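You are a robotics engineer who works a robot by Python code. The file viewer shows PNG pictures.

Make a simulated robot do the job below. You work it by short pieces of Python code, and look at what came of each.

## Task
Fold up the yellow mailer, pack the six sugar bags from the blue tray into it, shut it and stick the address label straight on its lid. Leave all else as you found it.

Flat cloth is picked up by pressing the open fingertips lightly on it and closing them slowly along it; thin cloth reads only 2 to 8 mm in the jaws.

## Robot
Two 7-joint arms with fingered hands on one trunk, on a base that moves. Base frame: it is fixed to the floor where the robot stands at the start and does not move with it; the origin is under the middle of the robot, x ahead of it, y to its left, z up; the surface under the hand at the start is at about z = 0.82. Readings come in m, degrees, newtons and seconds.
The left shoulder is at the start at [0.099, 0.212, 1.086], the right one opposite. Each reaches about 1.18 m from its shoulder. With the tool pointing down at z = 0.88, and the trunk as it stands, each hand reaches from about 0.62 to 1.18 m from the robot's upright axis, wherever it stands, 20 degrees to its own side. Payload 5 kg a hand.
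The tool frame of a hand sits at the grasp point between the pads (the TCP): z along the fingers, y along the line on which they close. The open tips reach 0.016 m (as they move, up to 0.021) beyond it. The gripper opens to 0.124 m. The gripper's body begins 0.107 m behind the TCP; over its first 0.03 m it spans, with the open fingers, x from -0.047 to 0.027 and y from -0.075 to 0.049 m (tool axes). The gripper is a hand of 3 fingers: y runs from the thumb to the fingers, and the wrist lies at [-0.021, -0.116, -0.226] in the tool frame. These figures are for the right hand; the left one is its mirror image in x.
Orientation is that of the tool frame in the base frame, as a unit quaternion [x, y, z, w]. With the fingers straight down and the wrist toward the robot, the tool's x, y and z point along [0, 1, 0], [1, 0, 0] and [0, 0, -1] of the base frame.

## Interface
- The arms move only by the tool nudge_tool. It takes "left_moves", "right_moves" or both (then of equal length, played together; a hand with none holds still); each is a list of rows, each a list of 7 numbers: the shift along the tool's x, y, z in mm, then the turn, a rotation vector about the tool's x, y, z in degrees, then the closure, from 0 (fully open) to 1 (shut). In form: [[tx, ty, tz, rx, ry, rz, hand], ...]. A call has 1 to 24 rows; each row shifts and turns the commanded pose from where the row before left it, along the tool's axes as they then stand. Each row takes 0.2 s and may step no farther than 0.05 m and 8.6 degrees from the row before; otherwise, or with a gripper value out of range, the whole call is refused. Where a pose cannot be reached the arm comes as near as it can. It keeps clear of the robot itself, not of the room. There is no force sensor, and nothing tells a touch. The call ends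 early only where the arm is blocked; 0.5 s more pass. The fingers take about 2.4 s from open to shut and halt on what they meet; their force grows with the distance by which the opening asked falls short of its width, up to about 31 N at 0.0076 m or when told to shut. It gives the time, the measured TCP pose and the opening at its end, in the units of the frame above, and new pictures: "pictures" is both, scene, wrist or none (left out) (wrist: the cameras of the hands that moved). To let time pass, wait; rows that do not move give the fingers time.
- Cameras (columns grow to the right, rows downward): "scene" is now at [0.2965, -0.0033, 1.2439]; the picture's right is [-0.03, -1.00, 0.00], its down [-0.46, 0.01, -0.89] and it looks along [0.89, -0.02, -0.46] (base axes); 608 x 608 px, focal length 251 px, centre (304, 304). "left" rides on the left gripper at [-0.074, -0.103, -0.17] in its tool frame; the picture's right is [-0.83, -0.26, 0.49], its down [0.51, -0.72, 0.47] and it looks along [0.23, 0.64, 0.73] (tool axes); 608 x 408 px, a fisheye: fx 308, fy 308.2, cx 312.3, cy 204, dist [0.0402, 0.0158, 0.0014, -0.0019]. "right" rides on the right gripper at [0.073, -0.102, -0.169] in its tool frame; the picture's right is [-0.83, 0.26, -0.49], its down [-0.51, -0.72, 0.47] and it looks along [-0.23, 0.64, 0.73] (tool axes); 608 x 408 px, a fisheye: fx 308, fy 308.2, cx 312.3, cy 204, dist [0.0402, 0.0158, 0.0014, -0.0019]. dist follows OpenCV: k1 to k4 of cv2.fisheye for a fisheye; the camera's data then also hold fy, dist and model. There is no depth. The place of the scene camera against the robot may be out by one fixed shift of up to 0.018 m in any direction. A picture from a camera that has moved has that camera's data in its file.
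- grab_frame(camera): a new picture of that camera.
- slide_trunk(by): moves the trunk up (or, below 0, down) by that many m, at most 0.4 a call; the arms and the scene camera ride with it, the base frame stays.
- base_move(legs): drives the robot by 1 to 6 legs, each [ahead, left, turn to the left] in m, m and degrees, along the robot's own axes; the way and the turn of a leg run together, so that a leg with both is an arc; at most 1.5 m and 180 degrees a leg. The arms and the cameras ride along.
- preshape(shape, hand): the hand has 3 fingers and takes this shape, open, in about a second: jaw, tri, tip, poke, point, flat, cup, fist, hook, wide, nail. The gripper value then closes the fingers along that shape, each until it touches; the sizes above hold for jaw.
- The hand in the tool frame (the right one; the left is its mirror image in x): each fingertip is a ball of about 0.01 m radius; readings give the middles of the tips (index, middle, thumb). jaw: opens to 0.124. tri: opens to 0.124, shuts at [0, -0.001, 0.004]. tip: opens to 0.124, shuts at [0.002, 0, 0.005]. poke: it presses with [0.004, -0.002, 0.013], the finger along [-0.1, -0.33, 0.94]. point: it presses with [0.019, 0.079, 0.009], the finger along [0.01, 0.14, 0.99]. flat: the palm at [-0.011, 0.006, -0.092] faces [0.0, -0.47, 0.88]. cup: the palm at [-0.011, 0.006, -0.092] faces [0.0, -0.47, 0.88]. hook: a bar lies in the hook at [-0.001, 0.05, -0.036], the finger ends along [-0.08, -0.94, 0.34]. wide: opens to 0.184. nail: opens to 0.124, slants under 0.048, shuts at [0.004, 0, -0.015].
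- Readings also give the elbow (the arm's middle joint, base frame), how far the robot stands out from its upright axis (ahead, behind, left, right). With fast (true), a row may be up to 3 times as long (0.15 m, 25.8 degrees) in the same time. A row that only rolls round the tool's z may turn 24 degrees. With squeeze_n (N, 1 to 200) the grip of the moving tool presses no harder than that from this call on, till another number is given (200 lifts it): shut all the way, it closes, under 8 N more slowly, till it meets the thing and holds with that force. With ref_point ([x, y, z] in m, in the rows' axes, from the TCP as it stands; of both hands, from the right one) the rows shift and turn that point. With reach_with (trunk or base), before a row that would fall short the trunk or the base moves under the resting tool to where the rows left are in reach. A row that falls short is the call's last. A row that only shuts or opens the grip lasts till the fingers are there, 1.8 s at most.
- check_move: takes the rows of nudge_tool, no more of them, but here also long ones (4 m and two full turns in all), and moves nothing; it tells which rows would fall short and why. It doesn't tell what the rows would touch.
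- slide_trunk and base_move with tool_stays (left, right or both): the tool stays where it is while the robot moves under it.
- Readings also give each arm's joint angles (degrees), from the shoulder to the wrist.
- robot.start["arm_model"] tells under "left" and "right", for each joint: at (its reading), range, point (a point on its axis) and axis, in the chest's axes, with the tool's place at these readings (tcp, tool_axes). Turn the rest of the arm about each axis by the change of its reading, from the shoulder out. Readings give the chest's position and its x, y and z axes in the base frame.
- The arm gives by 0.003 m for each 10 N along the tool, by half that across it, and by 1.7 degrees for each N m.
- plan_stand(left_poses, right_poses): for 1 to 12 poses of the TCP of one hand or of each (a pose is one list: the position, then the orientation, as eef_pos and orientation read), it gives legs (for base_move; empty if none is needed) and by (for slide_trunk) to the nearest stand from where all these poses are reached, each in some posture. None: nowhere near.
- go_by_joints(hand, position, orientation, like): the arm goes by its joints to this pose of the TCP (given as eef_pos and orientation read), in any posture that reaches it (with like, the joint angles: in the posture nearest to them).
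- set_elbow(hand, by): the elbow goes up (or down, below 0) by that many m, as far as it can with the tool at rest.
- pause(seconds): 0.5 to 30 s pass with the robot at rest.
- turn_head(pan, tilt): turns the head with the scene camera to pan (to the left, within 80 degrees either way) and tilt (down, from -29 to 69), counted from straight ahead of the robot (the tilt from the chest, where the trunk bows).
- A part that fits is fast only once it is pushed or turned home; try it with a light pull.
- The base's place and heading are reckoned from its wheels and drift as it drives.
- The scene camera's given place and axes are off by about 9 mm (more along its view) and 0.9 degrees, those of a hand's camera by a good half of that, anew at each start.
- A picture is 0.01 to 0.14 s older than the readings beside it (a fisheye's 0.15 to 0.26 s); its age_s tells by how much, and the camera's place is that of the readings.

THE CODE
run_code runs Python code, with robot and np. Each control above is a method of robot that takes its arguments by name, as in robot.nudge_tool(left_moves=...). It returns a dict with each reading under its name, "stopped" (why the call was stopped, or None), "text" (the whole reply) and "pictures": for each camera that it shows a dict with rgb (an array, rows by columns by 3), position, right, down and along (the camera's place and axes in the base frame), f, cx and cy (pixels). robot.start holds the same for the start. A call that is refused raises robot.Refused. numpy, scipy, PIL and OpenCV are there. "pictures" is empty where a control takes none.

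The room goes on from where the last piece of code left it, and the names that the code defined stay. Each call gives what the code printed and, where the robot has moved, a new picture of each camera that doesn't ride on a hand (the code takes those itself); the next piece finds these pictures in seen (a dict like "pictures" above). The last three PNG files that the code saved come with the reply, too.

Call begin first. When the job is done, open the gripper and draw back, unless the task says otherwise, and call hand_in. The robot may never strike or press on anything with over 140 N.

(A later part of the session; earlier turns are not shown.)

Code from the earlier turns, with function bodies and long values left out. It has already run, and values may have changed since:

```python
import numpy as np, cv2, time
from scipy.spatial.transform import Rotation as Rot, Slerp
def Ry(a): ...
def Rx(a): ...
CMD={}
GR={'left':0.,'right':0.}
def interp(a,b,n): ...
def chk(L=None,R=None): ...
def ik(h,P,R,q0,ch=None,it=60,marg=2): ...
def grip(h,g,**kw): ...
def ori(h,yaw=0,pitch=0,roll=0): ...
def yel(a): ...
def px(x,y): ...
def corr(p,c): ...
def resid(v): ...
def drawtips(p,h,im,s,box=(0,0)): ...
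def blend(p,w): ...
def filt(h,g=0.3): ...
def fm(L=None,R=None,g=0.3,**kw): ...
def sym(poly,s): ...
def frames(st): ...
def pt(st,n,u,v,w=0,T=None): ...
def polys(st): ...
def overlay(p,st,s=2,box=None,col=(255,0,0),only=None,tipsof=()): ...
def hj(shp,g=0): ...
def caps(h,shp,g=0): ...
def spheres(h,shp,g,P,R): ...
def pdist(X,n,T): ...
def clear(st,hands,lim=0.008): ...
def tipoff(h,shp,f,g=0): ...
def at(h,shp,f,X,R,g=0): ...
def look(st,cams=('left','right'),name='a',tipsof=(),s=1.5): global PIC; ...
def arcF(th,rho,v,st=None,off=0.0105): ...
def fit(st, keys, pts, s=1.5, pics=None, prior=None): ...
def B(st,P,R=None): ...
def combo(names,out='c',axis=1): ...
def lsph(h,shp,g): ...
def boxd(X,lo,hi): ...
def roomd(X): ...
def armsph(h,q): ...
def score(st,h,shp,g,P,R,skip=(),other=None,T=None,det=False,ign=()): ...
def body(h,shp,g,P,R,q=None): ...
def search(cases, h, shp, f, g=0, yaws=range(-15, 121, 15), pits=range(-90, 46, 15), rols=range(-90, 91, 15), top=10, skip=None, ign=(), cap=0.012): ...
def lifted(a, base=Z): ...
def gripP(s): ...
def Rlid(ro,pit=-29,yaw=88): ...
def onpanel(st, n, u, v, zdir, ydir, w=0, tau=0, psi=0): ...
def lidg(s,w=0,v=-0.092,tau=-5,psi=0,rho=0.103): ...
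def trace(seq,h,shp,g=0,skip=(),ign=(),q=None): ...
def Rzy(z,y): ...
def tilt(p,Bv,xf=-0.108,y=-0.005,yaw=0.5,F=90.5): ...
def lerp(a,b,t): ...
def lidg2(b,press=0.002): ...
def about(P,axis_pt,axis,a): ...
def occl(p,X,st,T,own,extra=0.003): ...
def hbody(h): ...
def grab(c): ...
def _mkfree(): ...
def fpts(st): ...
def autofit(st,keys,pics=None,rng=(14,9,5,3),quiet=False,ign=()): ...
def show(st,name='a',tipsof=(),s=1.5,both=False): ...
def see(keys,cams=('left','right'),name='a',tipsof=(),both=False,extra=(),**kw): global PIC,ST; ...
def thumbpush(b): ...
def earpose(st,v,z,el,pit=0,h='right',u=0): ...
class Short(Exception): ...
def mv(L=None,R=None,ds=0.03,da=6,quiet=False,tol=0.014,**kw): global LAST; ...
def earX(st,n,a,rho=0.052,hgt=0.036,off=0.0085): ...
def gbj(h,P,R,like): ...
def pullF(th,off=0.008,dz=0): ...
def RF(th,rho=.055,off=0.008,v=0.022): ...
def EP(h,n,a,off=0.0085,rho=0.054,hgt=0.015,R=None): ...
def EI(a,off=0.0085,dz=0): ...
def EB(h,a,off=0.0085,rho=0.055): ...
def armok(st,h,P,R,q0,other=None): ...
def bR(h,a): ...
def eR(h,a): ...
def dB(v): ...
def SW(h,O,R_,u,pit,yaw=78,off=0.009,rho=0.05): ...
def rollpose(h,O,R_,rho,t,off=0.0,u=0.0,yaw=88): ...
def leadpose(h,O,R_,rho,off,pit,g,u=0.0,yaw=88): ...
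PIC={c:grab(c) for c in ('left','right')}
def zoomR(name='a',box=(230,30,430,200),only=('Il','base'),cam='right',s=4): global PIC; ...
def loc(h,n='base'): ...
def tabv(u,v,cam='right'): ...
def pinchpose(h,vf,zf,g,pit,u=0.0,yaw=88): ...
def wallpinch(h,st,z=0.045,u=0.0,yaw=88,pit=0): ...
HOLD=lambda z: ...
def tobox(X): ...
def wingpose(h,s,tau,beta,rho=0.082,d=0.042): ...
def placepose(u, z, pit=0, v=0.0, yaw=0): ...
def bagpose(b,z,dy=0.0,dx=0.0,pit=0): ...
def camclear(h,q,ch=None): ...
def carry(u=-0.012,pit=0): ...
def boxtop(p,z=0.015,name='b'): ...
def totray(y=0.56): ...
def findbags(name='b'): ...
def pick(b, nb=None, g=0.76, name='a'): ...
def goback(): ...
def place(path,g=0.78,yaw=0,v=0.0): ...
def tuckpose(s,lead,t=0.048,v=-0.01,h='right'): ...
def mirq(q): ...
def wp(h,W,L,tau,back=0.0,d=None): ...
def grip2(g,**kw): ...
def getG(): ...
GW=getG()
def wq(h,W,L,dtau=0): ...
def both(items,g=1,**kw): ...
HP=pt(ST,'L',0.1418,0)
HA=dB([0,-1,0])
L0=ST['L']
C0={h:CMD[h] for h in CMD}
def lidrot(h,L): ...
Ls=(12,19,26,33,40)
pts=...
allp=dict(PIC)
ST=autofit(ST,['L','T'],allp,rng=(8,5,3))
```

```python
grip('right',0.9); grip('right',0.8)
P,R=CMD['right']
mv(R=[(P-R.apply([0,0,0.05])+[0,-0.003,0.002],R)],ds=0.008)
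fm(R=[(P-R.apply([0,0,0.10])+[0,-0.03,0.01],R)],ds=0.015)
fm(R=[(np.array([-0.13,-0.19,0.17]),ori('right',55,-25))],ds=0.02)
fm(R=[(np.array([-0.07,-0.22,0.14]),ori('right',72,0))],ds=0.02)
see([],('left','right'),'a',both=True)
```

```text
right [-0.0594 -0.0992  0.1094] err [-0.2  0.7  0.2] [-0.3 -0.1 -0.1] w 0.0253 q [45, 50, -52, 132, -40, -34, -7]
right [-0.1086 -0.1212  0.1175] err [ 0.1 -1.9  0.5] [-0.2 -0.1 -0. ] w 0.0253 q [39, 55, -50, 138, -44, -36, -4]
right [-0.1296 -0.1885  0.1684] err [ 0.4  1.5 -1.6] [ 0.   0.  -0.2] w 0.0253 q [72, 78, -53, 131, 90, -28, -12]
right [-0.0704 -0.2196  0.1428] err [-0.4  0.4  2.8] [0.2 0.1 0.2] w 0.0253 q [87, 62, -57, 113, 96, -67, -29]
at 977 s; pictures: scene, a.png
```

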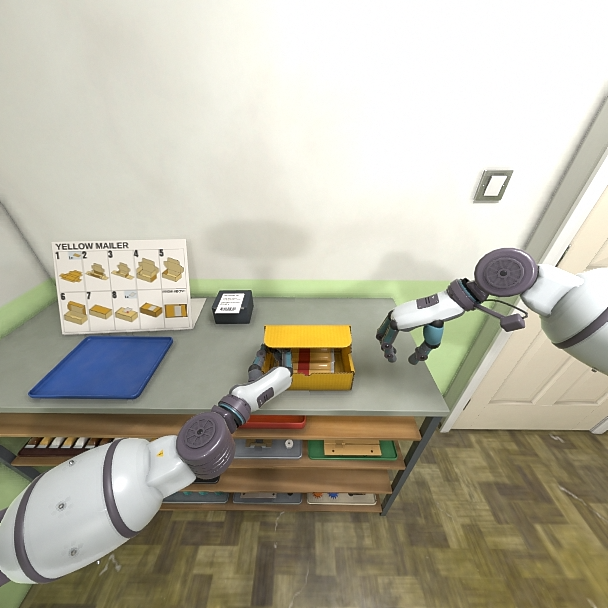

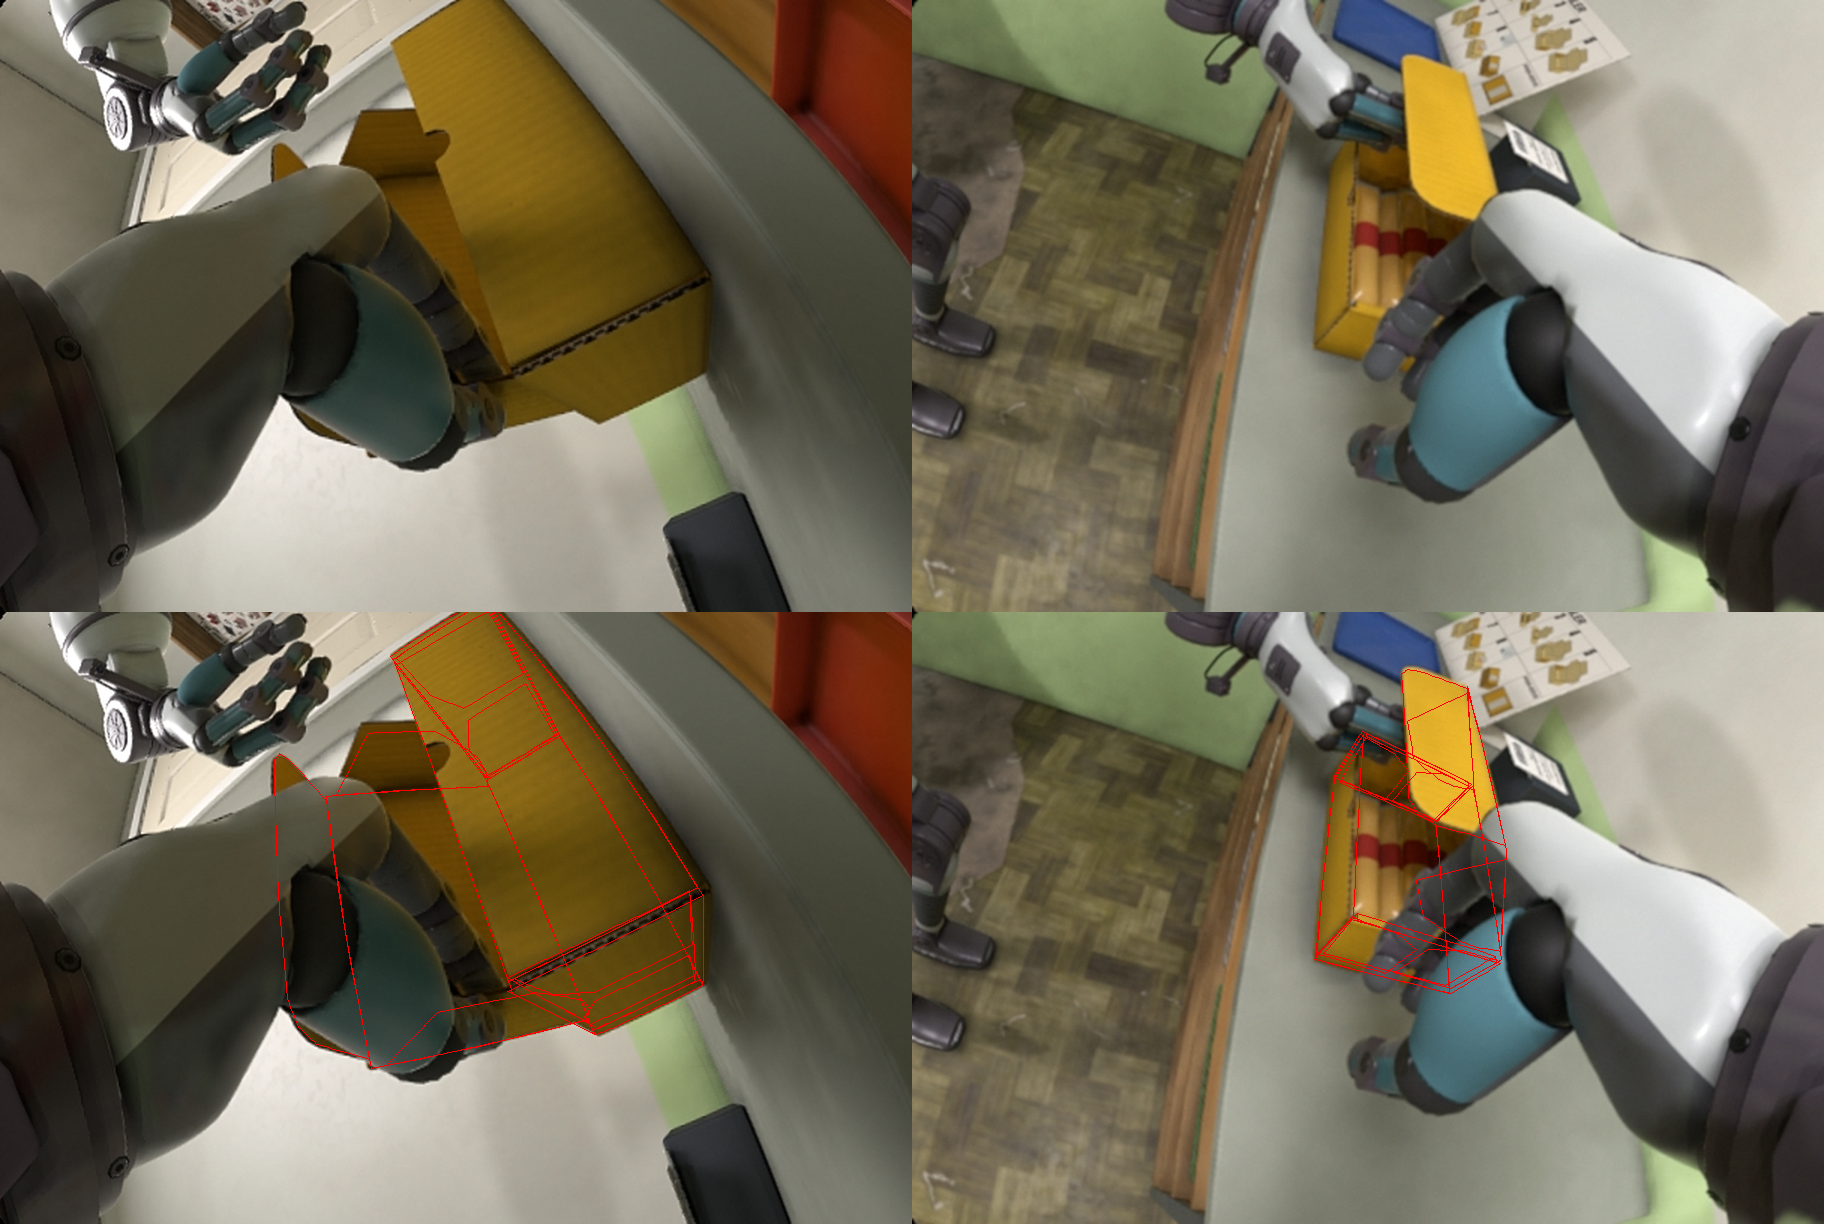

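```python
ST['Wr']=86
allp={'right':PIC['right'],'scene':grab('scene')}
ST=autofit(ST,['x','y','yaw','L','T'],allp,rng=(8,5,3))
def lidpose(L,T,rho=0.11,t=0.04,oF=0.0,oT=0.0,v=-0.012):
    s=dict(ST,L=L,T=T); s0=dict(s,x=0,y=0,yaw=0)
    Fg=pt(s0,'L',0.1418+rho,v,-0.0098-oF); Th=pt(s0,'T',0.2762+t,v,-0.0108-oT)
    d=Fg-Th; D=np.linalg.norm(d); g=1-(D-0.0215)/0.1236
    pit=-np.degrees(np.arctan2(d[2],d[0]))-np.degrees(0.0015/D)
    R=ori('right',0,pit); P=(Fg+Th)/2-R.apply([0,-0.0005,0.0045]); P,R=B(ST,P,R)
    return s,(P,R),float(np.clip(g,0,1)),pit
def BRACE(z=0.04,du=0.0): return B(ST,[0.0705+0.0105+du,0.0,z],ori('left',94.5,0))
GB=0.42
LP=[(44,63,0.112),(52,76,0.112),(58,94,0.11),(62.5,107,0.11),(66,106,0.108),(69,103,0.106)]
q=np.array([70,35,-60,120,0,-85,55.])
oth=body('left','jaw',GB,*BRACE(),q=[90,40,-60,80,95,-80,-70])
for i,a in enumerate(LP):
    s,e,g,pit=lidpose(*a); lh=('jaw',0.98,*CMD['left']) if i==0 else ('jaw',GB,*BRACE())
    q,er,d=armok(s,'right',*e,q,oth if i else body('left','jaw',0.98,*CMD['left']))
    tip=tobox(pt(s,'T',0.3426,0))
    print(a,'g %.2f pit %.0f'%(g,pit),'tip',tip[[0,2]],clear(s,{'right':('jaw',g,*e),'left':lh},0.008),'arm %.0f'%(d*1000),er<1e-3,q.round())
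q,er=ik('left',*BRACE(),[90,40,-60,80,95,-80,-70]); print(q.round(),er,camclear('left',q))
P,R=BRACE(); print([tobox(P+R.apply(tipoff('left','jaw',f,GB))) for f in 'imt'])
```

```text
{'x': 0.009, 'y': -0.0055, 'yaw': 0.1, 'L': 41.4, 'T': 57.7} n 297 med px 0.53 weak: []
(44, 63, 0.112) g 0.65 pit 8 tip [-0.082   0.1559] ['r.m3-L -1', 'r.t3-T -1', 'l.t3-Wl -4'] arm 120 False [  82.   21.  -46.  113.   35. -112.   54.]
(52, 76, 0.112) g 0.67 pit -9 tip [-0.0847  0.1206] ['r.m3-L -2', 'r.t3-T -1', 'l.i3-B -9', 'l.i1-L -10'] arm 150 True [  77.   26.  -51.  124.   20. -104.   58.]
(58, 94, 0.11) g 0.69 pit -25 tip [-0.0726  0.0909] ['r.m3-L -2', 'r.t3-T -1', 'l.i3-B -9', 'l.i2-L -10'] arm 177 True [ 72.  31. -59. 130.   0. -94.  63.]
(62.5, 107, 0.11) g 0.72 pit -38 tip [-0.0593  0.0746] ['r.m3-L -2', 'r.t3-T -2', 'l.i3-B -9', 'l.i2-L -10'] arm 185 True [ 68.  33. -64. 131. -18. -86.  68.]
(66, 106, 0.108) g 0.71 pit -39 tip [-0.0603  0.0668] ['r.m3-L -2', 'r.t3-T -2', 'l.i3-B -9', 'l.i2-L -11'] arm 184 True [ 67.  33. -65. 130. -21. -85.  69.]
(69, 103, 0.106) g 0.69 pit -38 tip [-0.0632  0.0604] ['r.t3-F 6', 'r.m3-L -2', 'r.t3-T -2', 'l.i3-B -9', 'l.i2-L -11'] arm 183 True [ 66.  33. -65. 130. -20. -85.  69.]
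[ 91.  26. -62.  75.  92. -75. -54.] 4.209333491193197e-06 (np.float64(0.07660392358918662), np.float64(0.08039867533573251))
[array([ 0.0693, -0.045 ,  0.0352]), array([ 0.0926, -0.0462,  0.035 ]), array([0.0847, 0.0467, 0.0363])]
at 977 s; pictures: none, as the robot has not moved
```

```python
def BRACE(z=0.04,du=0.0): return B(ST,[0.0705+0.0105+0.0045+du,0.0,z],ori('left',84.4,0))
P,R=BRACE(); print([tobox(P+R.apply(tipoff('left','jaw',f,GB))) for f in 'imt'])
oth=body('left','jaw',0.98,*CMD['left'])
s,e0,g0,pit=lidpose(42,62,0.114,0.042)
WAY=[(np.array([-0.06,-0.13,0.24]),ori('right',35,0)),(e0[0]+[0,0,0.04],e0[1]),e0]
a=CMD['right']; seq=[]
for b in WAY:
    seq+=[('pre',ST,e,oth) for e in interp(a,b,3)]; a=b
trace(seq,'right','jaw',g0)
print(g0,pit)
for a in LP[1:]:
    s,e,g,pit=lidpose(*a); print(a,clear(s,{'right':('jaw',g,*e),'left':('jaw',GB,*BRACE())},0.01))
chk(R=WAY)
```

```text
[array([ 0.0818, -0.0464,  0.0352]), array([ 0.105 , -0.0434,  0.035 ]), array([0.0809, 0.0466, 0.0363])]
pre 40 i2-T arm 255  [ 91.  60. -58. 117.  87. -66.  -9.]
pre 30 i3-T arm 261  [ 95.  58. -59. 121.  78. -69.  11.]
pre 51 i3-T arm 276  [ 99.  53. -60. 123.  70. -76.  30.]
pre 39 m3-T arm 252  [101.  46. -63. 121.  63. -84.  45.]
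pre 29 i3-T arm 216  [103.  39. -65. 118.  59. -92.  58.]
pre 25 m3-T arm 188  [ 104.   31.  -68.  112.   57. -100.   70.]
pre 14 m3-T arm 178  [103.  32. -68. 112.  56. -99.  70.]
pre 6 m3-L arm 168  [102.  32. -69. 113.  55. -98.  70.]
pre -6 t3-T arm 158  [101.  32. -70. 113.  54. -97.  70.]
0.6487524363016659 8.575192068093545
(52, 76, 0.112) ['r.m3-L -2', 'r.t3-T -1', 'l.t2-B -5', 'l.t2-L -5']
(58, 94, 0.11) ['r.m3-L -2', 'r.t3-T -1', 'l.t2-B -5', 'l.t2-L -5']
(62.5, 107, 0.11) ['r.m3-L -2', 'r.t3-T -2', 'l.t2-B -5', 'l.t2-L -5']
(66, 106, 0.108) ['r.m3-L -2', 'r.t3-T -2', 'l.t2-B -5', 'l.t2-L -5']
(69, 103, 0.106) ['r.t3-F 6', 'r.m3-L -2', 'r.t3-T -2', 'l.t2-B -5', 'l.t2-L -5']
every row is in reach
right fingertips at the last pose, as now bent (base frame): [[0.809, -0.049, 0.99], [0.814, -0.074, 0.99], [0.768, -0.065, 0.999]]
at 977 s; pictures: scene
```

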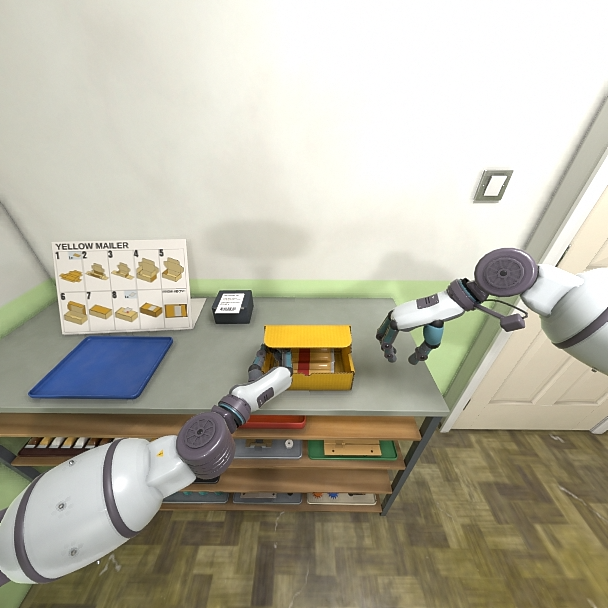

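```python
def BRACE(z=0.04,du=0.0): return B(ST,[0.0705+0.0105+0.0045+du,0.0,z],Ry(9)*ori('left',84.4,0))
print(clear(dict(ST,L=50),{'left':('jaw',GB,*BRACE())},0.01))
fm(R=[WAY[0]+(0.65,),WAY[1]],ds=0.025)
see(['x','y','yaw','L','T'],('right',),'b',extra=('scene',),tipsof=('right',),rng=(8,5,3))
s,e0,g0,pit=lidpose(43,63,0.114,0.042)
fm(R=[(e0[0]+[0,0,0.012],e0[1])],ds=0.008)
mv(R=[e0],ds=0.003)
print(loc('right','L'),loc('right','T'))
see([],('left','right'),'a',tipsof=('right',))
```

```text
['l.t3-B -2', 'l.t2-L 0']
right [-0.017  -0.0156  0.2152] err [-1.4  1.9 -1.6] [-0.2 -0.3  0.1] w 0.0435 q [104, 31, -68, 113, 56, -100, 70]
{'x': 0.0112, 'y': -0.0045, 'yaw': 1.5, 'L': 41.5, 'T': 57.4} n 256 med px 0.50 weak: []
right [-0.0162 -0.0178  0.1855] err [-1.3 -0.6 -1.3] [-0.4  0.1 -0.3] w 0.0435 q [102, 32, -69, 114, 53, -98, 69]
right [-0.0141 -0.017   0.1759] err [0.8 0.2 1.1] [-0.  -0.1  0.1] w 0.0444 q [101, 32, -69, 114, 52, -96, 69]
[[ 0.2572 -0.0027 -0.0081]
 [ 0.2557 -0.0276 -0.0087]
 [ 0.3048 -0.0119  0.0352]] [[ 0.2591 -0.0027  0.0116]
 [ 0.2578 -0.0276  0.0126]
 [ 0.3212 -0.0119 -0.0051]]
at 983 s; pictures: scene, b.png, a.png
```

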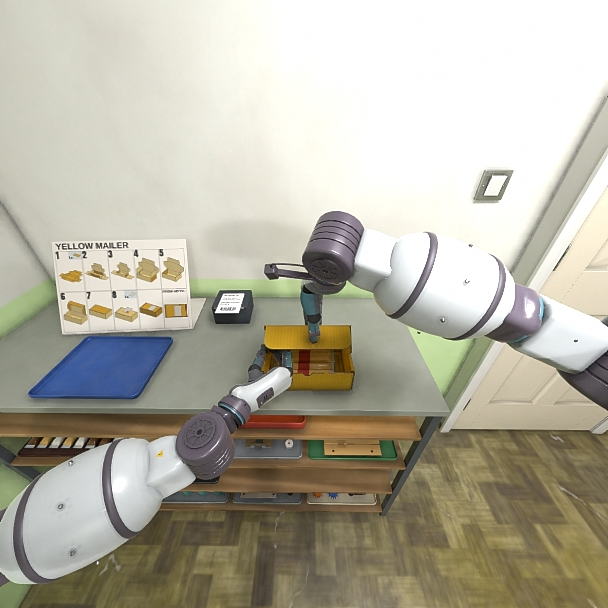

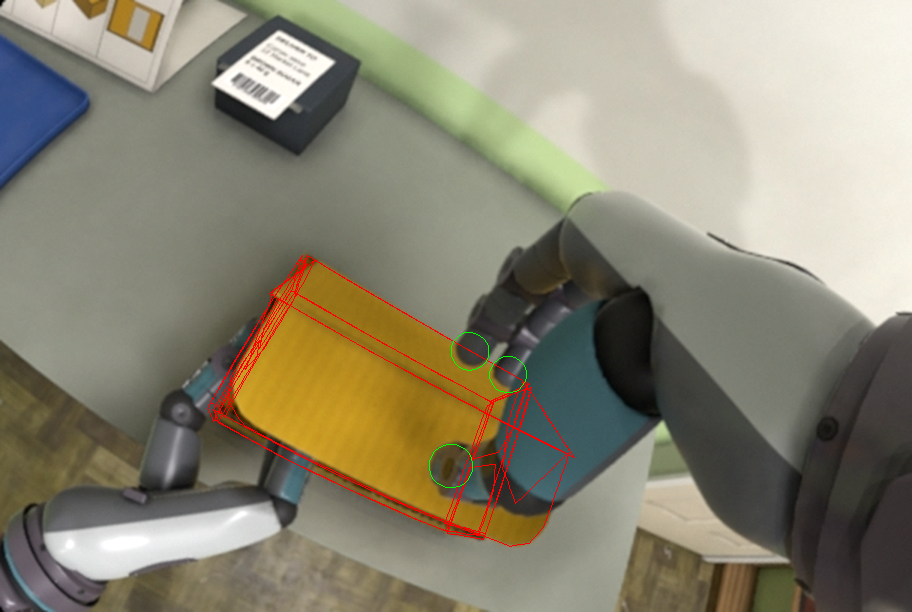

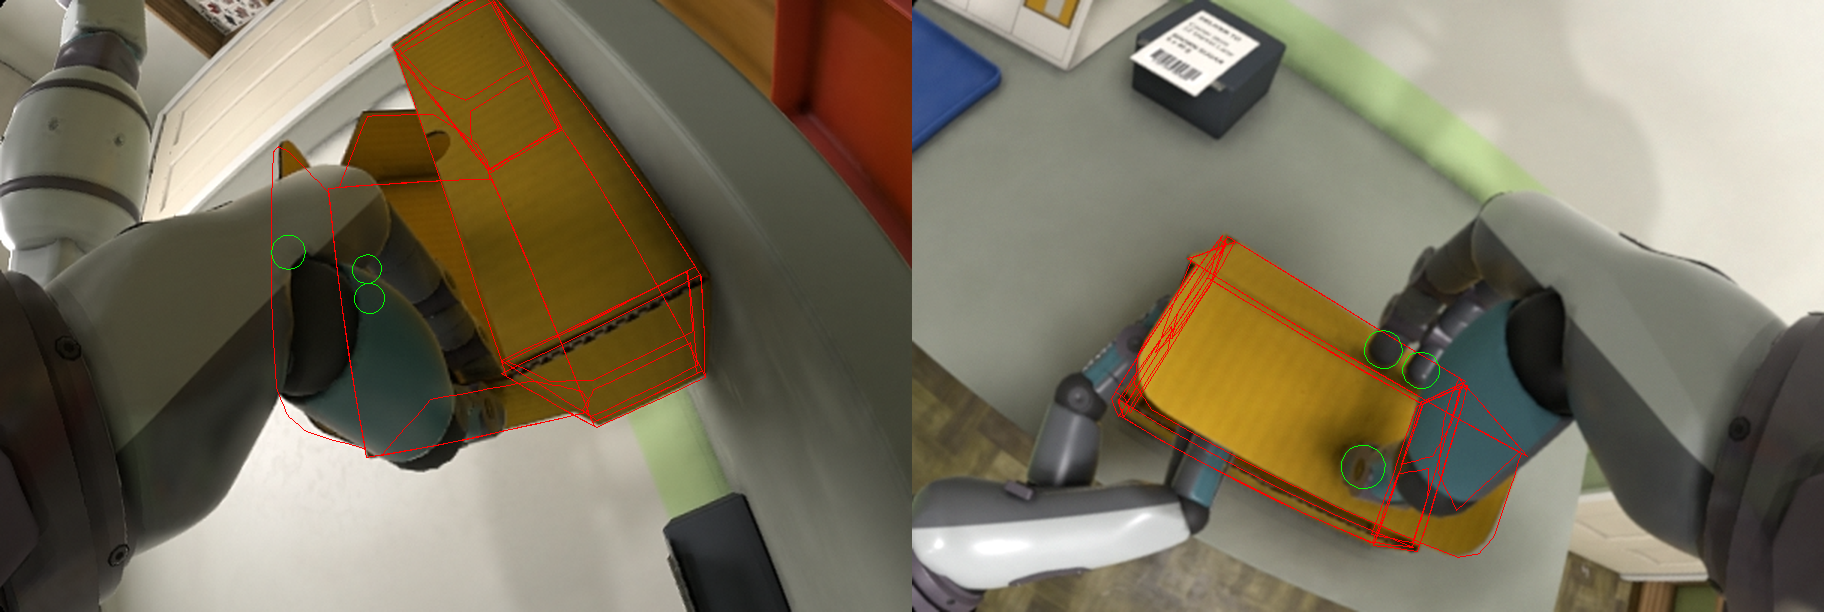

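```python
grip('left',0.9); grip('left',0.8)
P,R=CMD['left']
mv(L=[(P-R.apply([0,0,0.05])+[0,0.003,0.002],R)],ds=0.008)
fm(L=[(P-R.apply([0,0,0.10])+[0,0.04,0.008],R)],ds=0.015)
oth=body('right','jaw',0.65,*CMD['right'])
WL=[(np.array([-0.12,0.22,0.15]),ori('left',50,-25)),(np.array([0.03,0.235,0.10]),ori('left',84,-5))]
a=CMD['left']; seq=[]
for b in WL:
    seq+=[('pre',ST,e,oth) for e in interp(a,b,3)]; a=b
trace(seq,'left','jaw',0.8)
fm(L=WL,ds=0.02)
ST.update(Wl=86,T=63,L=42.5)
see(['x','y','yaw','L','T'],('left','right'),'a',extra=('scene',),both=True,rng=(9,5,3))
```

```text
left [-0.0601  0.0889  0.1061] err [-0.9  0.8 -0.9] [0.1 0.  0.3] w 0.0239 q [48, 51, -57, 132, -46, -40, 0]
left [-0.1108  0.1166  0.1126] err [-2.3 -0.2 -0.5] [-0.1  0.   0.3] w 0.0239 q [42, 57, -55, 138, -50, -41, 4]
pre 49 m2-T arm 248 IKFAIL [ 49.  67. -51. 142. -17. -39.  15.]
pre 76 m2-T arm 257 IKFAIL [ 59.  78. -50. 140.  21. -29.  22.]
pre 111 i3-T arm 267  [ 73.  84. -58. 131.  85. -21.  -8.]
pre 98 m1-L arm 244  [ 77.  74. -57. 118. 103. -38. -32.]
pre 85 m1-Wl arm 220  [ 83.  64. -57. 105. 107. -55. -45.]
pre 82 m1-Wl arm 168  [ 88.  54. -59.  91. 107. -71. -56.]
left [0.0312 0.2371 0.1009] err [1.2 2.1 0.9] [-0.1  0.3  0.2] w 0.024 q [88, 54, -58, 91, 107, -71, -55]
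{'x': 0.0112, 'y': -0.0043, 'yaw': 0.2, 'L': 43.0, 'T': 61.8} n 507 med px 0.52 weak: []
at 994 s; pictures: scene, a.png
```

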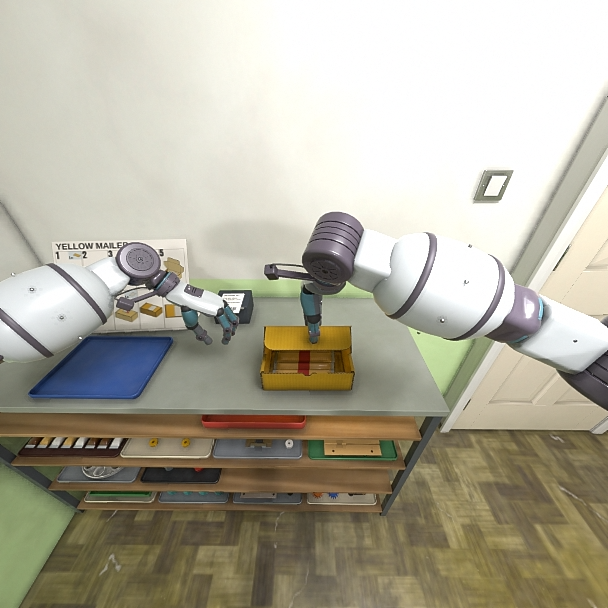

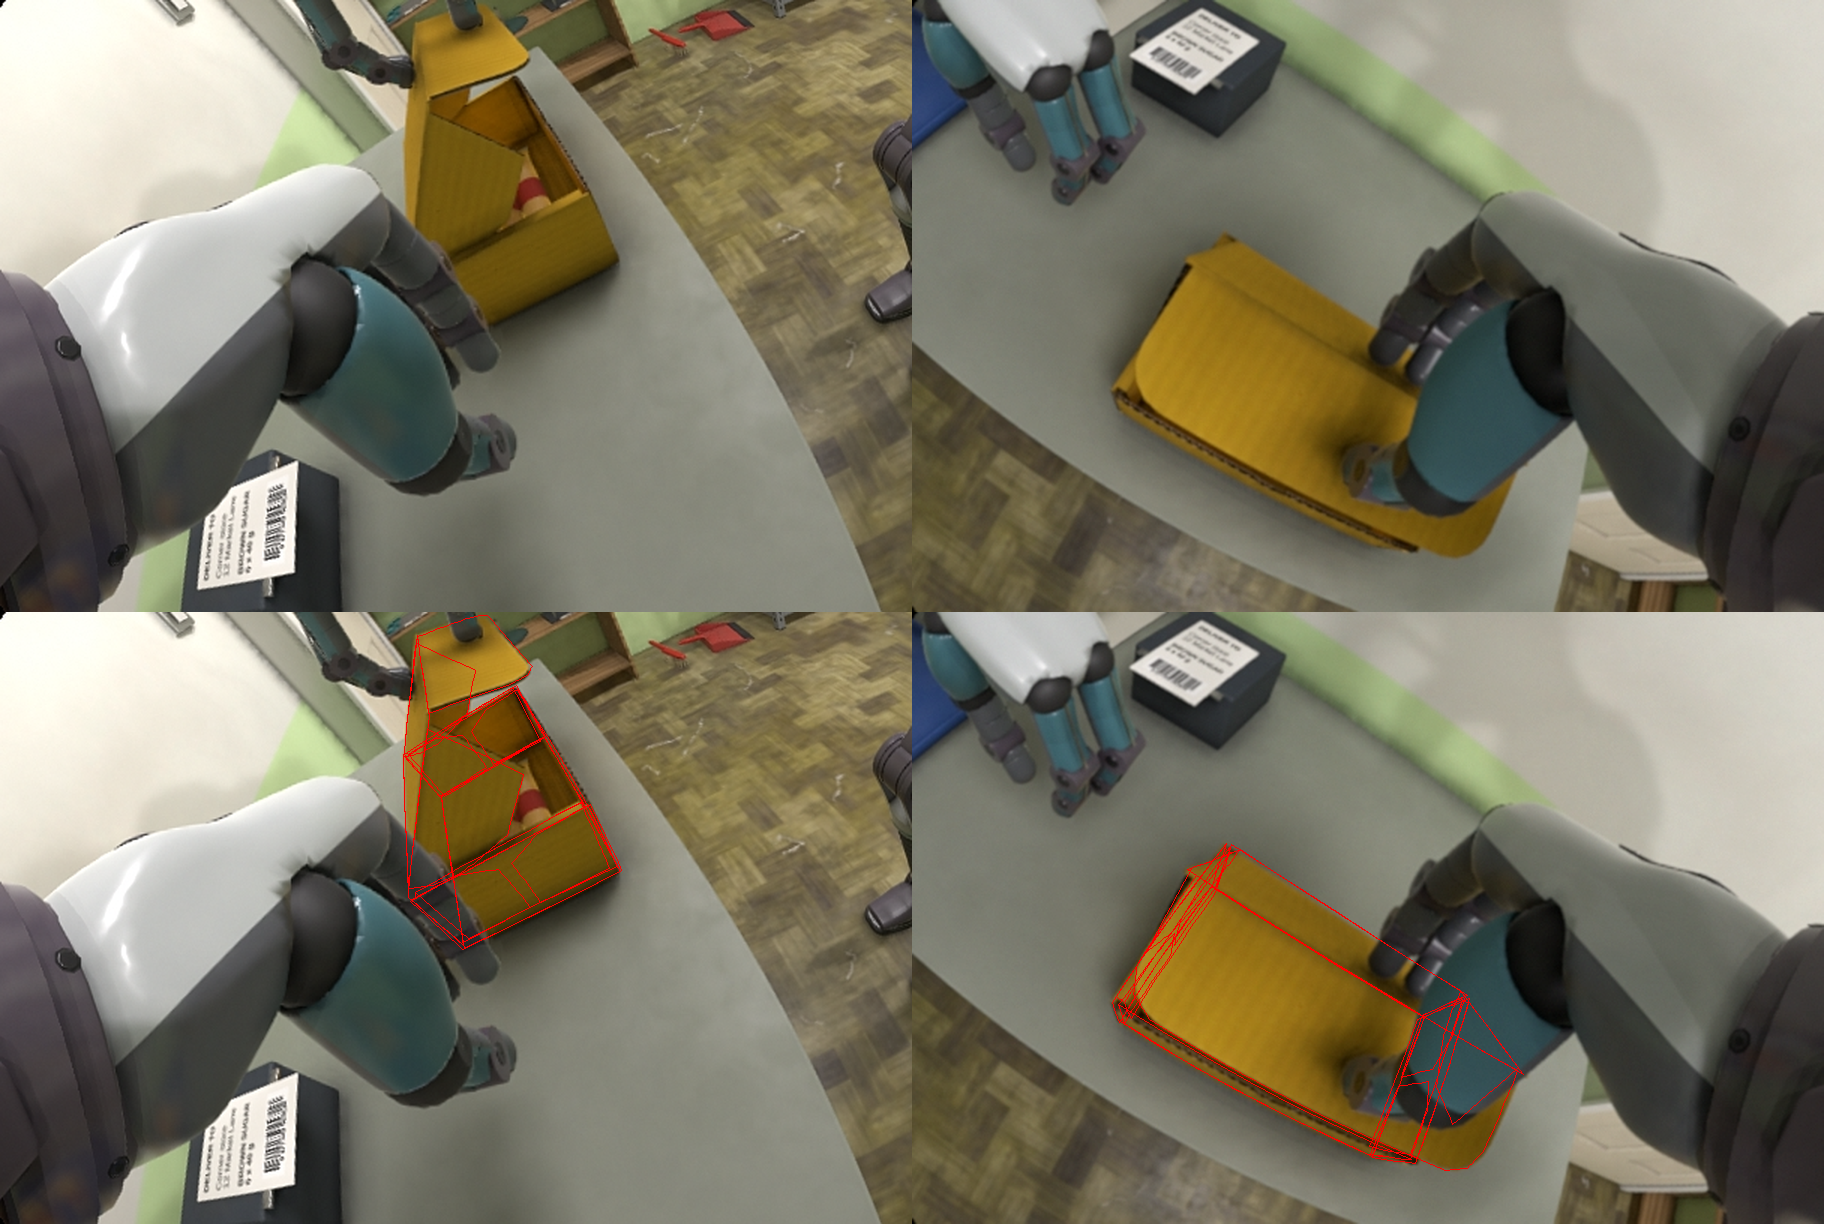

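```python
def lidgo(items,ds=0.004):
    for a in items:
        s,e,g,pit=lidpose(*a)
        if abs(g-GR['right'])<0.028: g=GR['right']
        mv(R=[e+(g,)],ds=ds,da=2.5,squeeze_n=30)
    ST.update(L=items[-1][0],T=items[-1][1])
lidgo([(48,72,0.114,0.042),(53,83,0.112,0.042)])
see(['x','y','yaw','L','T'],('left','right'),'a',extra=('scene',),both=True,rng=(9,5,3))
print(loc('right','L'),loc('right','T'),GR)
```

```text
right [-0.0234 -0.0174  0.1629] err [ 0.2 -0.9  0.4] [-0.1  0.1  0.1] w 0.0445 q [98, 34, -72, 121, 39, -95, 75]
right [-0.0298 -0.0166  0.1484] err [-0.9 -0.1  0. ] [ 0.1  0.  -0.1] w 0.0449 q [96, 36, -77, 127, 24, -93, 80]
{'x': 0.0116, 'y': -0.0058, 'yaw': 0.4, 'L': 53.0, 'T': 80.5} n 329 med px 0.56 weak: []
[[ 0.255  -0.0014 -0.0091]
 [ 0.2542 -0.0262 -0.0098]
 [ 0.2939 -0.0104  0.042 ]] [[ 0.2637 -0.0014  0.0194]
 [ 0.2629 -0.0262  0.0201]
 [ 0.3205 -0.0104 -0.0105]] {'left': 0.8, 'right': 0.65}
at 996 s; pictures: scene, a.png
```

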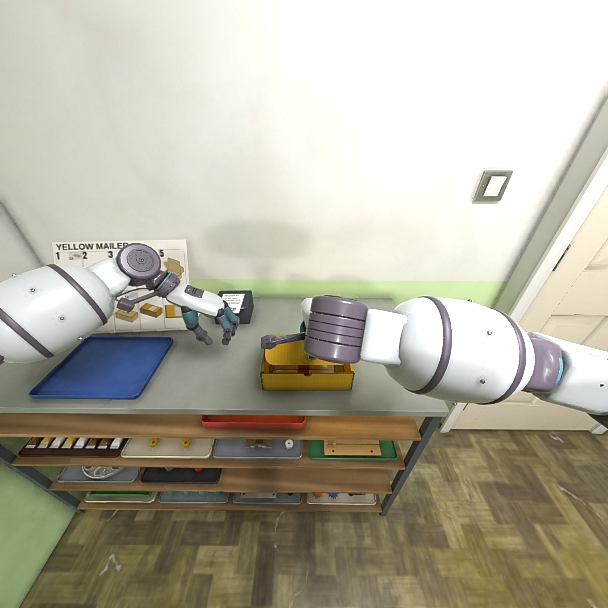

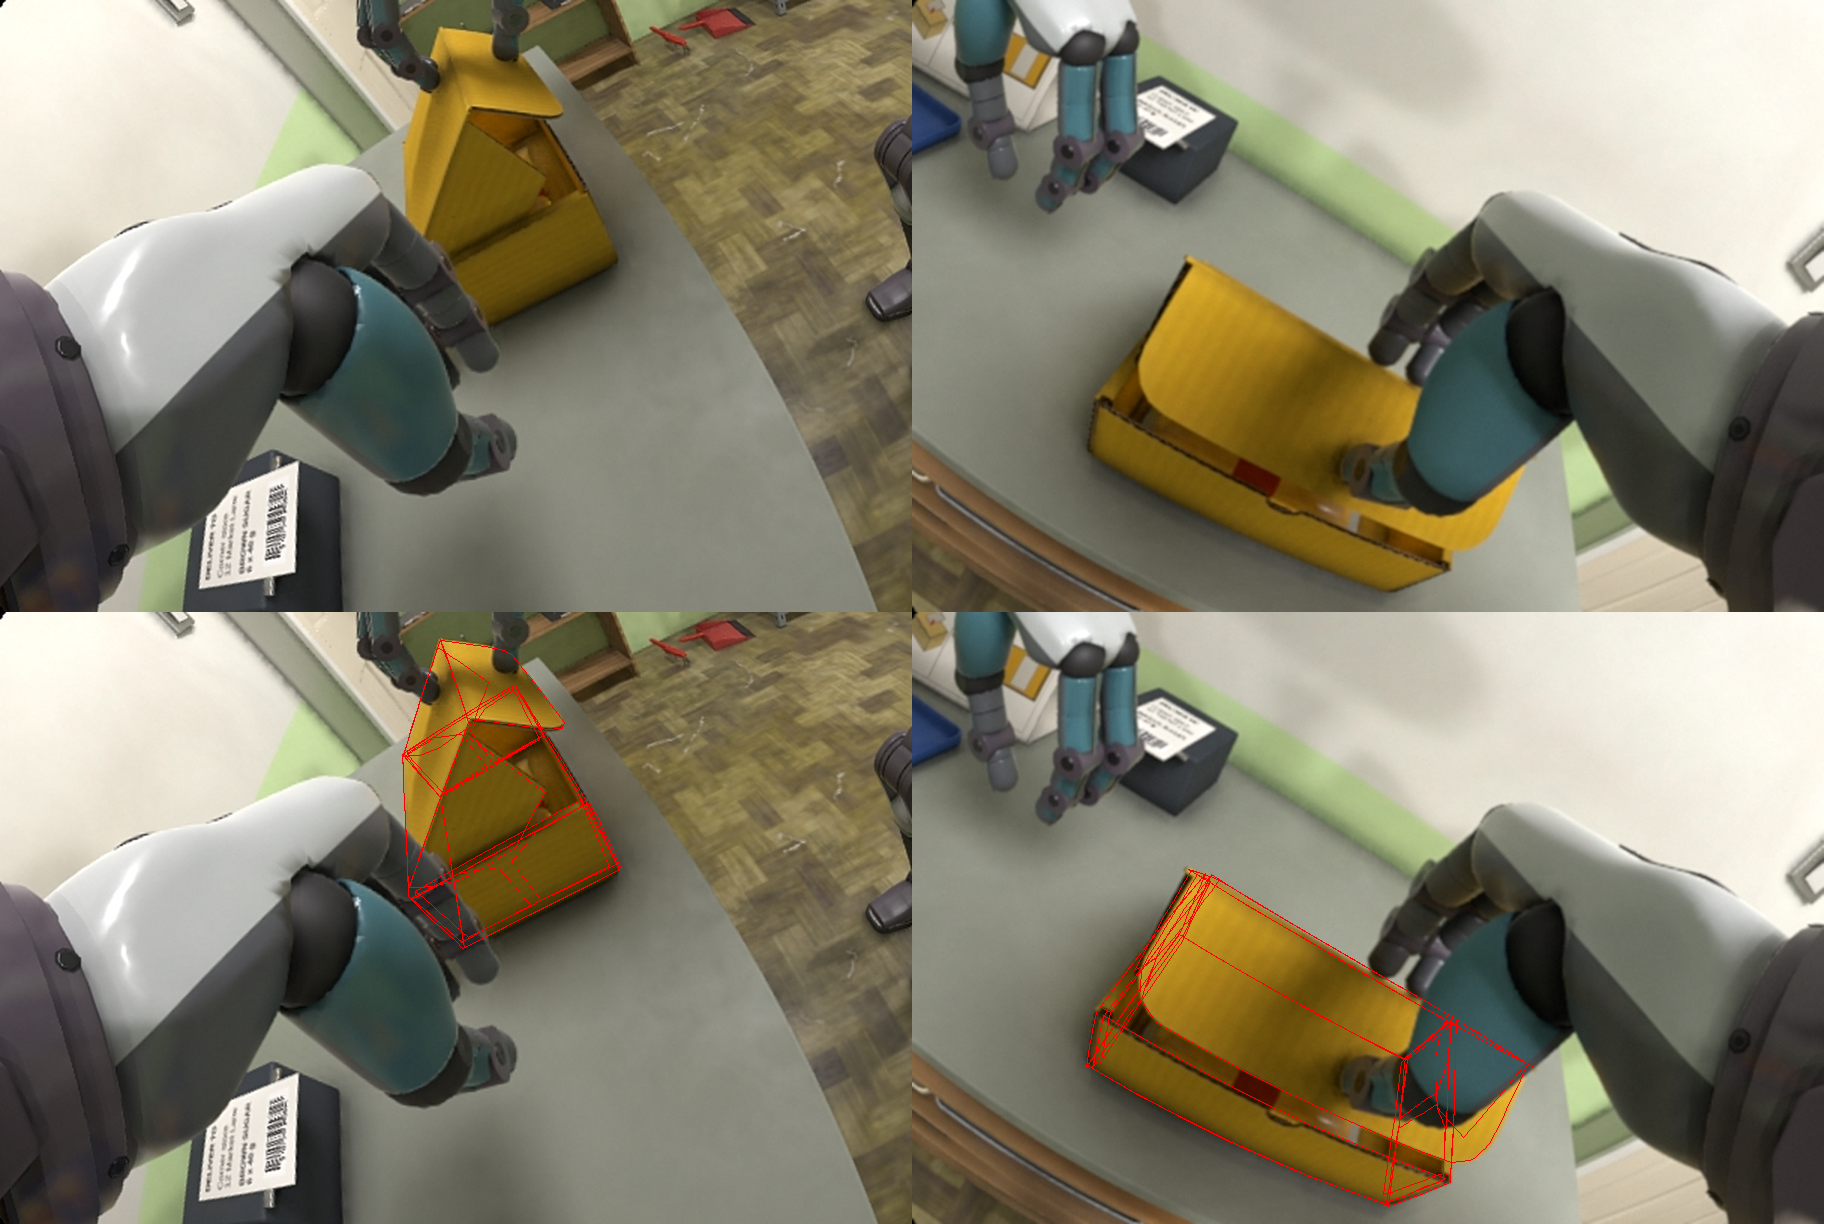

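```python
lidgo([(57,94,0.111,0.043),(61,104,0.11,0.043)],ds=0.003)
ST['T']=100
see(['x','y','yaw','L','T'],('left','right'),'a',extra=('scene',),both=True,rng=(9,5,3))
print(loc('right','L'),loc('right','T'),GR,'tip',tobox(pt(ST,'T',0.3426,0)))
```

```text
right [-0.0311 -0.0181  0.1374] err [0.1 0.  1.1] [ 0.  -0.2  0.2] w 0.0438 q [94, 38, -82, 130, 8, -92, 84]
right [-0.0345 -0.0178  0.127 ] err [-2.3  0.4  1.7] [-0.3  0.3  0.1] w 0.0401 q [90, 38, -86, 131, -8, -91, 86]
{'x': 0.0173, 'y': -0.0072, 'yaw': 0.9, 'L': 61.9, 'T': 93.1} n 321 med px 0.66 weak: []
[[ 0.2597 -0.0007 -0.0075]
 [ 0.2611 -0.0255 -0.0095]
 [ 0.2852 -0.0091  0.043 ]] [[ 0.2696 -0.0007  0.0169]
 [ 0.2675 -0.0255  0.0156]
 [ 0.3186 -0.0091 -0.0113]] {'left': 0.8, 'right': 0.6932709728253075} tip [-0.0744 -0.      0.0815]
at 999 s; pictures: scene, a.png
```

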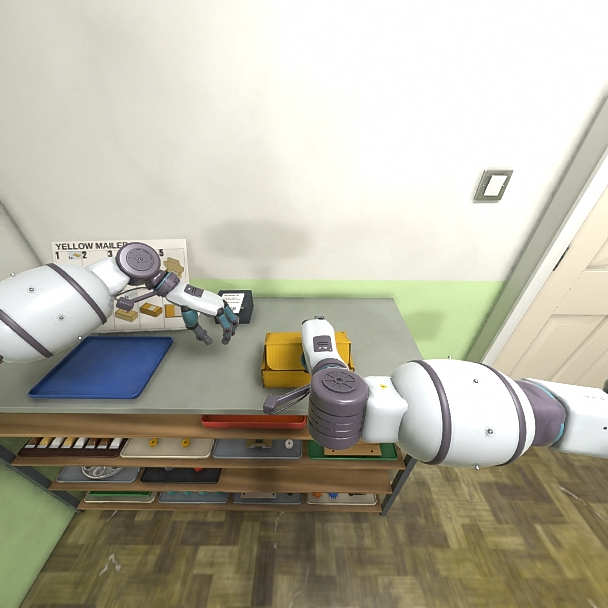

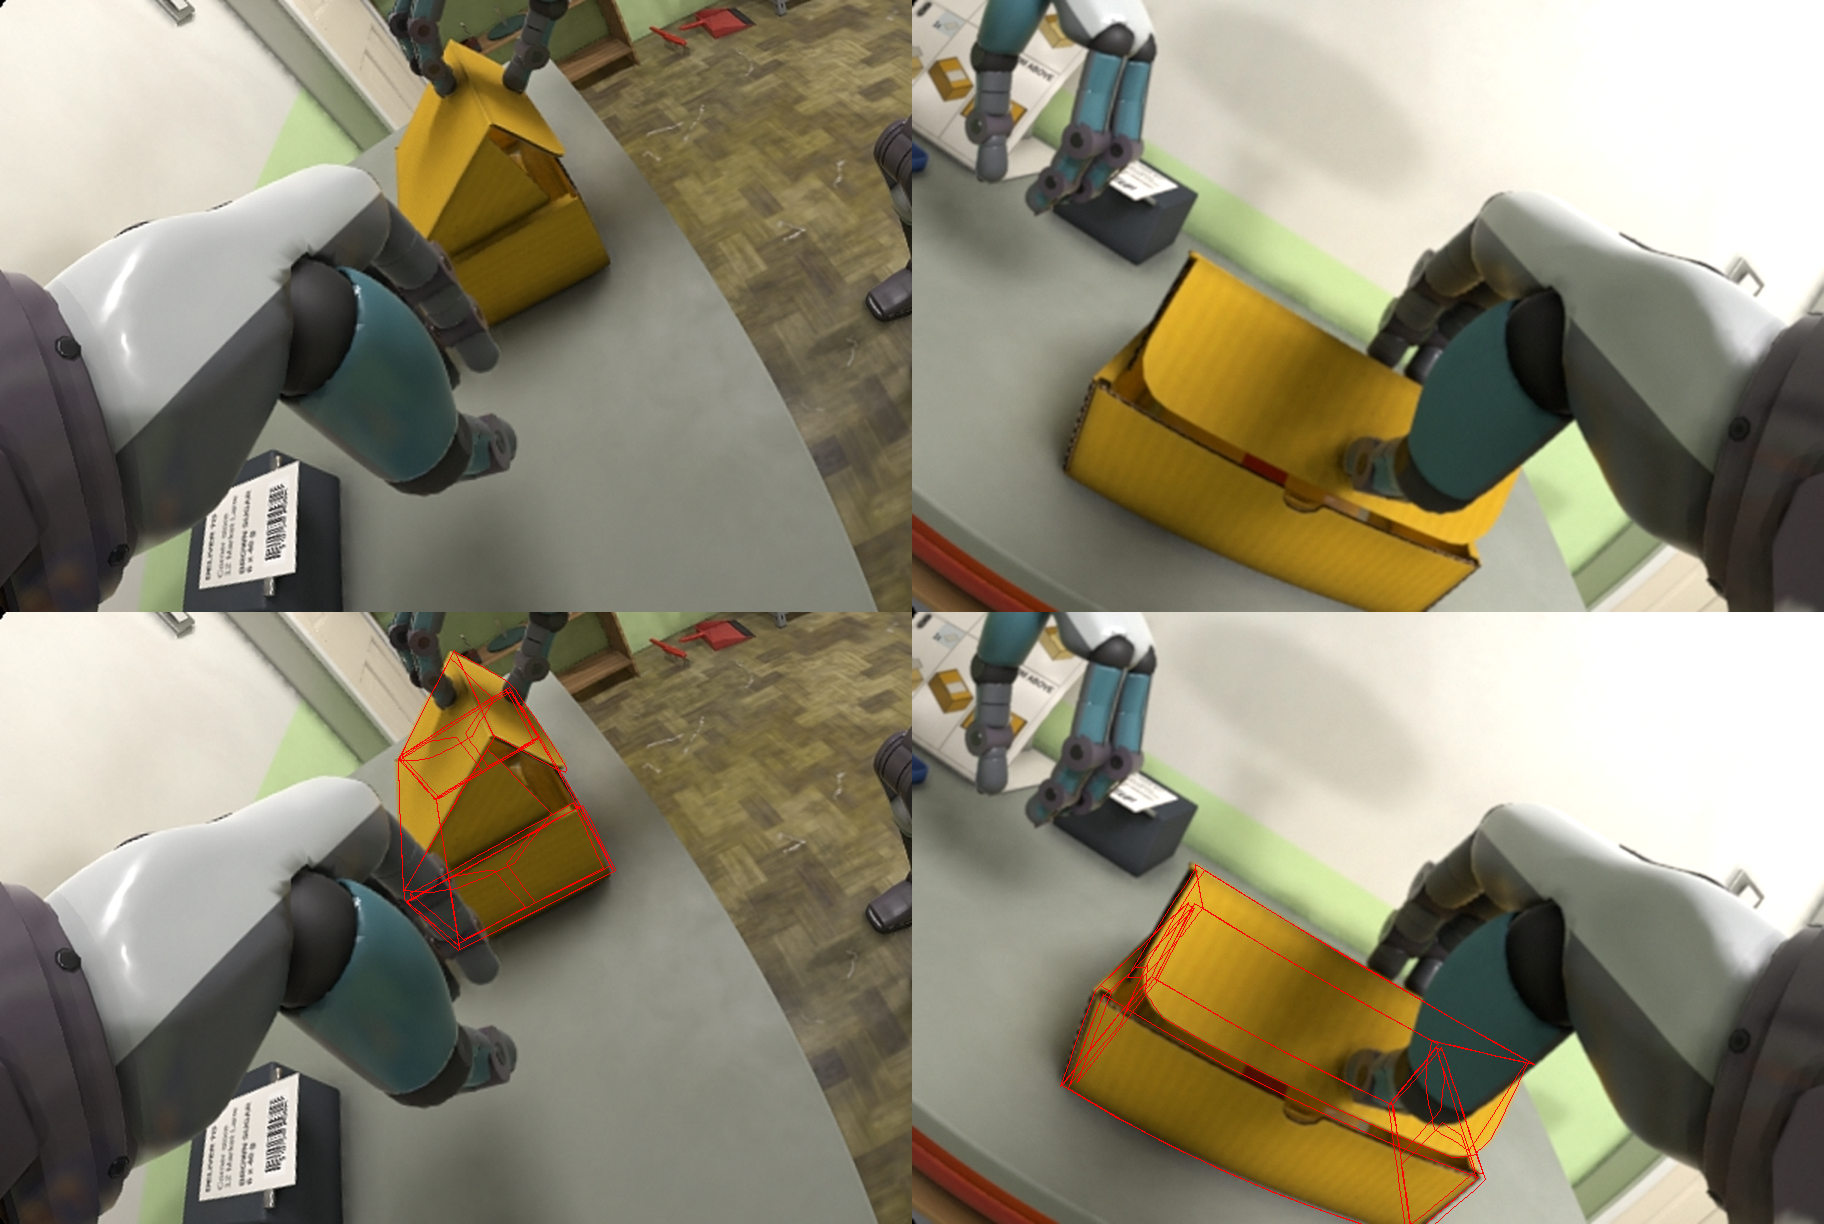

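```python
oth=body('right','jaw',0.69,*CMD['right'])
WL=[(np.array([0.07,0.18,0.14]),BRACE()[1],GB),BRACE(0.135,0.015),BRACE(0.04,0.007)]
a=CMD['left']; seq=[]
for b in WL:
    seq+=[('pre',ST,e,oth) for e in interp(a,b[:2],3)]; a=b[:2]
trace(seq,'left','jaw',GB)
chk(L=WL)
```

```text
pre 63 i3-Sl arm 149  [ 91.  50. -60.  88. 106. -75. -52.]
pre 50 i3-Wl arm 137  [ 94.  47. -61.  84. 105. -79. -49.]
pre 46 i3-L arm 132  [ 97.  43. -62.  80. 105. -82. -47.]
pre 39 i3-L arm 155  [ 99.  37. -64.  77. 103. -81. -44.]
pre 45 t3-L arm 181  [100.  31. -65.  74. 101. -79. -42.]
pre 51 t3-L arm 154  [101.  24. -66.  69. 100. -78. -41.]
pre 23 t3-L arm 132  [ 99.  24. -67.  68.  99. -76. -42.]
pre 7 t3-B arm 111  [ 97.  24. -67.  68.  98. -75. -43.]
pre 5 t3-B arm 90  [ 95.  24. -68.  67.  98. -73. -45.]
every row is in reach
left fingertips at the last pose, as now bent (base frame): [[0.911, -0.054, 0.858], [0.934, -0.048, 0.854], [0.907, -0.009, 0.858]]
at 999 s; pictures: scene
```

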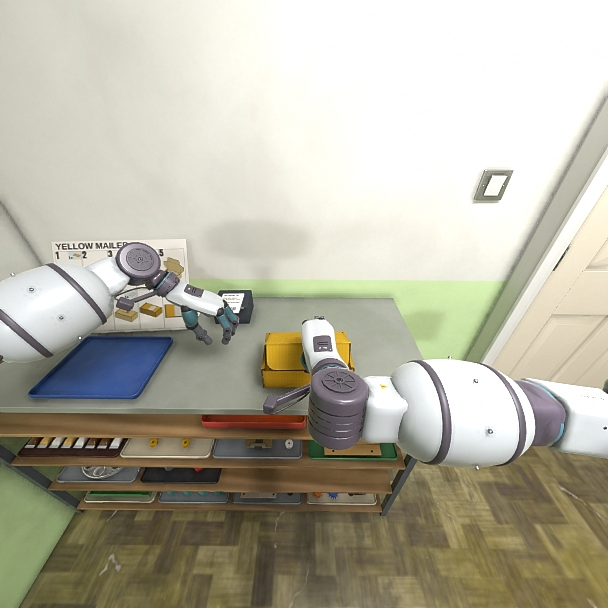

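```python
fm(L=WL[:2],ds=0.025)
fm(L=WL[2:],ds=0.015)
mv(L=[BRACE(0.04,-0.001)],ds=0.002)
print(loc('left'))
lidgo([(60,101,0.112,0.043),(61,108,0.111,0.043)],ds=0.002)
ST['T']=103
see(['x','y','yaw','L','T'],('left','right'),'a',extra=('scene',),both=True,rng=(9,5,3))
print(loc('right','L'),loc('right','T'),GR,'tip',tobox(pt(ST,'T',0.3426,0)))
```

```text
left [ 0.1178 -0.006   0.1339] err [-0.  -0.3 -1.1] [-0.1 -0.3 -0.1] w 0.0697 q [101, 24, -66, 69, 99, -78, -41]
left [ 0.11   -0.0072  0.0416] err [ 0.2 -1.4  1.6] [-0.1 -0.3 -0.1] w 0.0697 q [95, 24, -67, 67, 97, -73, -45]
left [ 0.1034 -0.006   0.0399] err [ 1.6 -0.2 -0.1] [0.1 0.1 0. ] w 0.0707 q [95, 24, -68, 69, 98, -73, -44]
[[ 0.0809 -0.0453  0.0342]
 [ 0.1059 -0.0439  0.0309]
 [ 0.0815  0.0463  0.0364]]
right [-0.0286 -0.0203  0.1288] err [-1.3 -0.4  0.3] [0.1 0.  0.1] w 0.0399 q [92, 38, -86, 130, -6, -90, 86]
right [-0.0278 -0.0195  0.126 ] err [-2.1  0.4  1.3] [-0.1  0.1 -0.1] w 0.0386 q [90, 39, -88, 130, -13, -90, 88]
{'x': 0.0173, 'y': -0.0072, 'yaw': 2.3, 'L': 62.0, 'T': 103.7} n 261 med px 0.53 weak: []
[[ 0.2554 -0.0022 -0.0126]
 [ 0.2545 -0.0278 -0.0122]
 [ 0.2765 -0.0096  0.0418]] [[ 0.2689 -0.0022  0.0232]
 [ 0.2695 -0.0278  0.0239]
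 [ 0.3168 -0.0096 -0.0102]] {'left': 0.42, 'right': 0.6932709728253075} tip [-0.063  -0.      0.0767]
at 1009 s; pictures: scene, a.png
```

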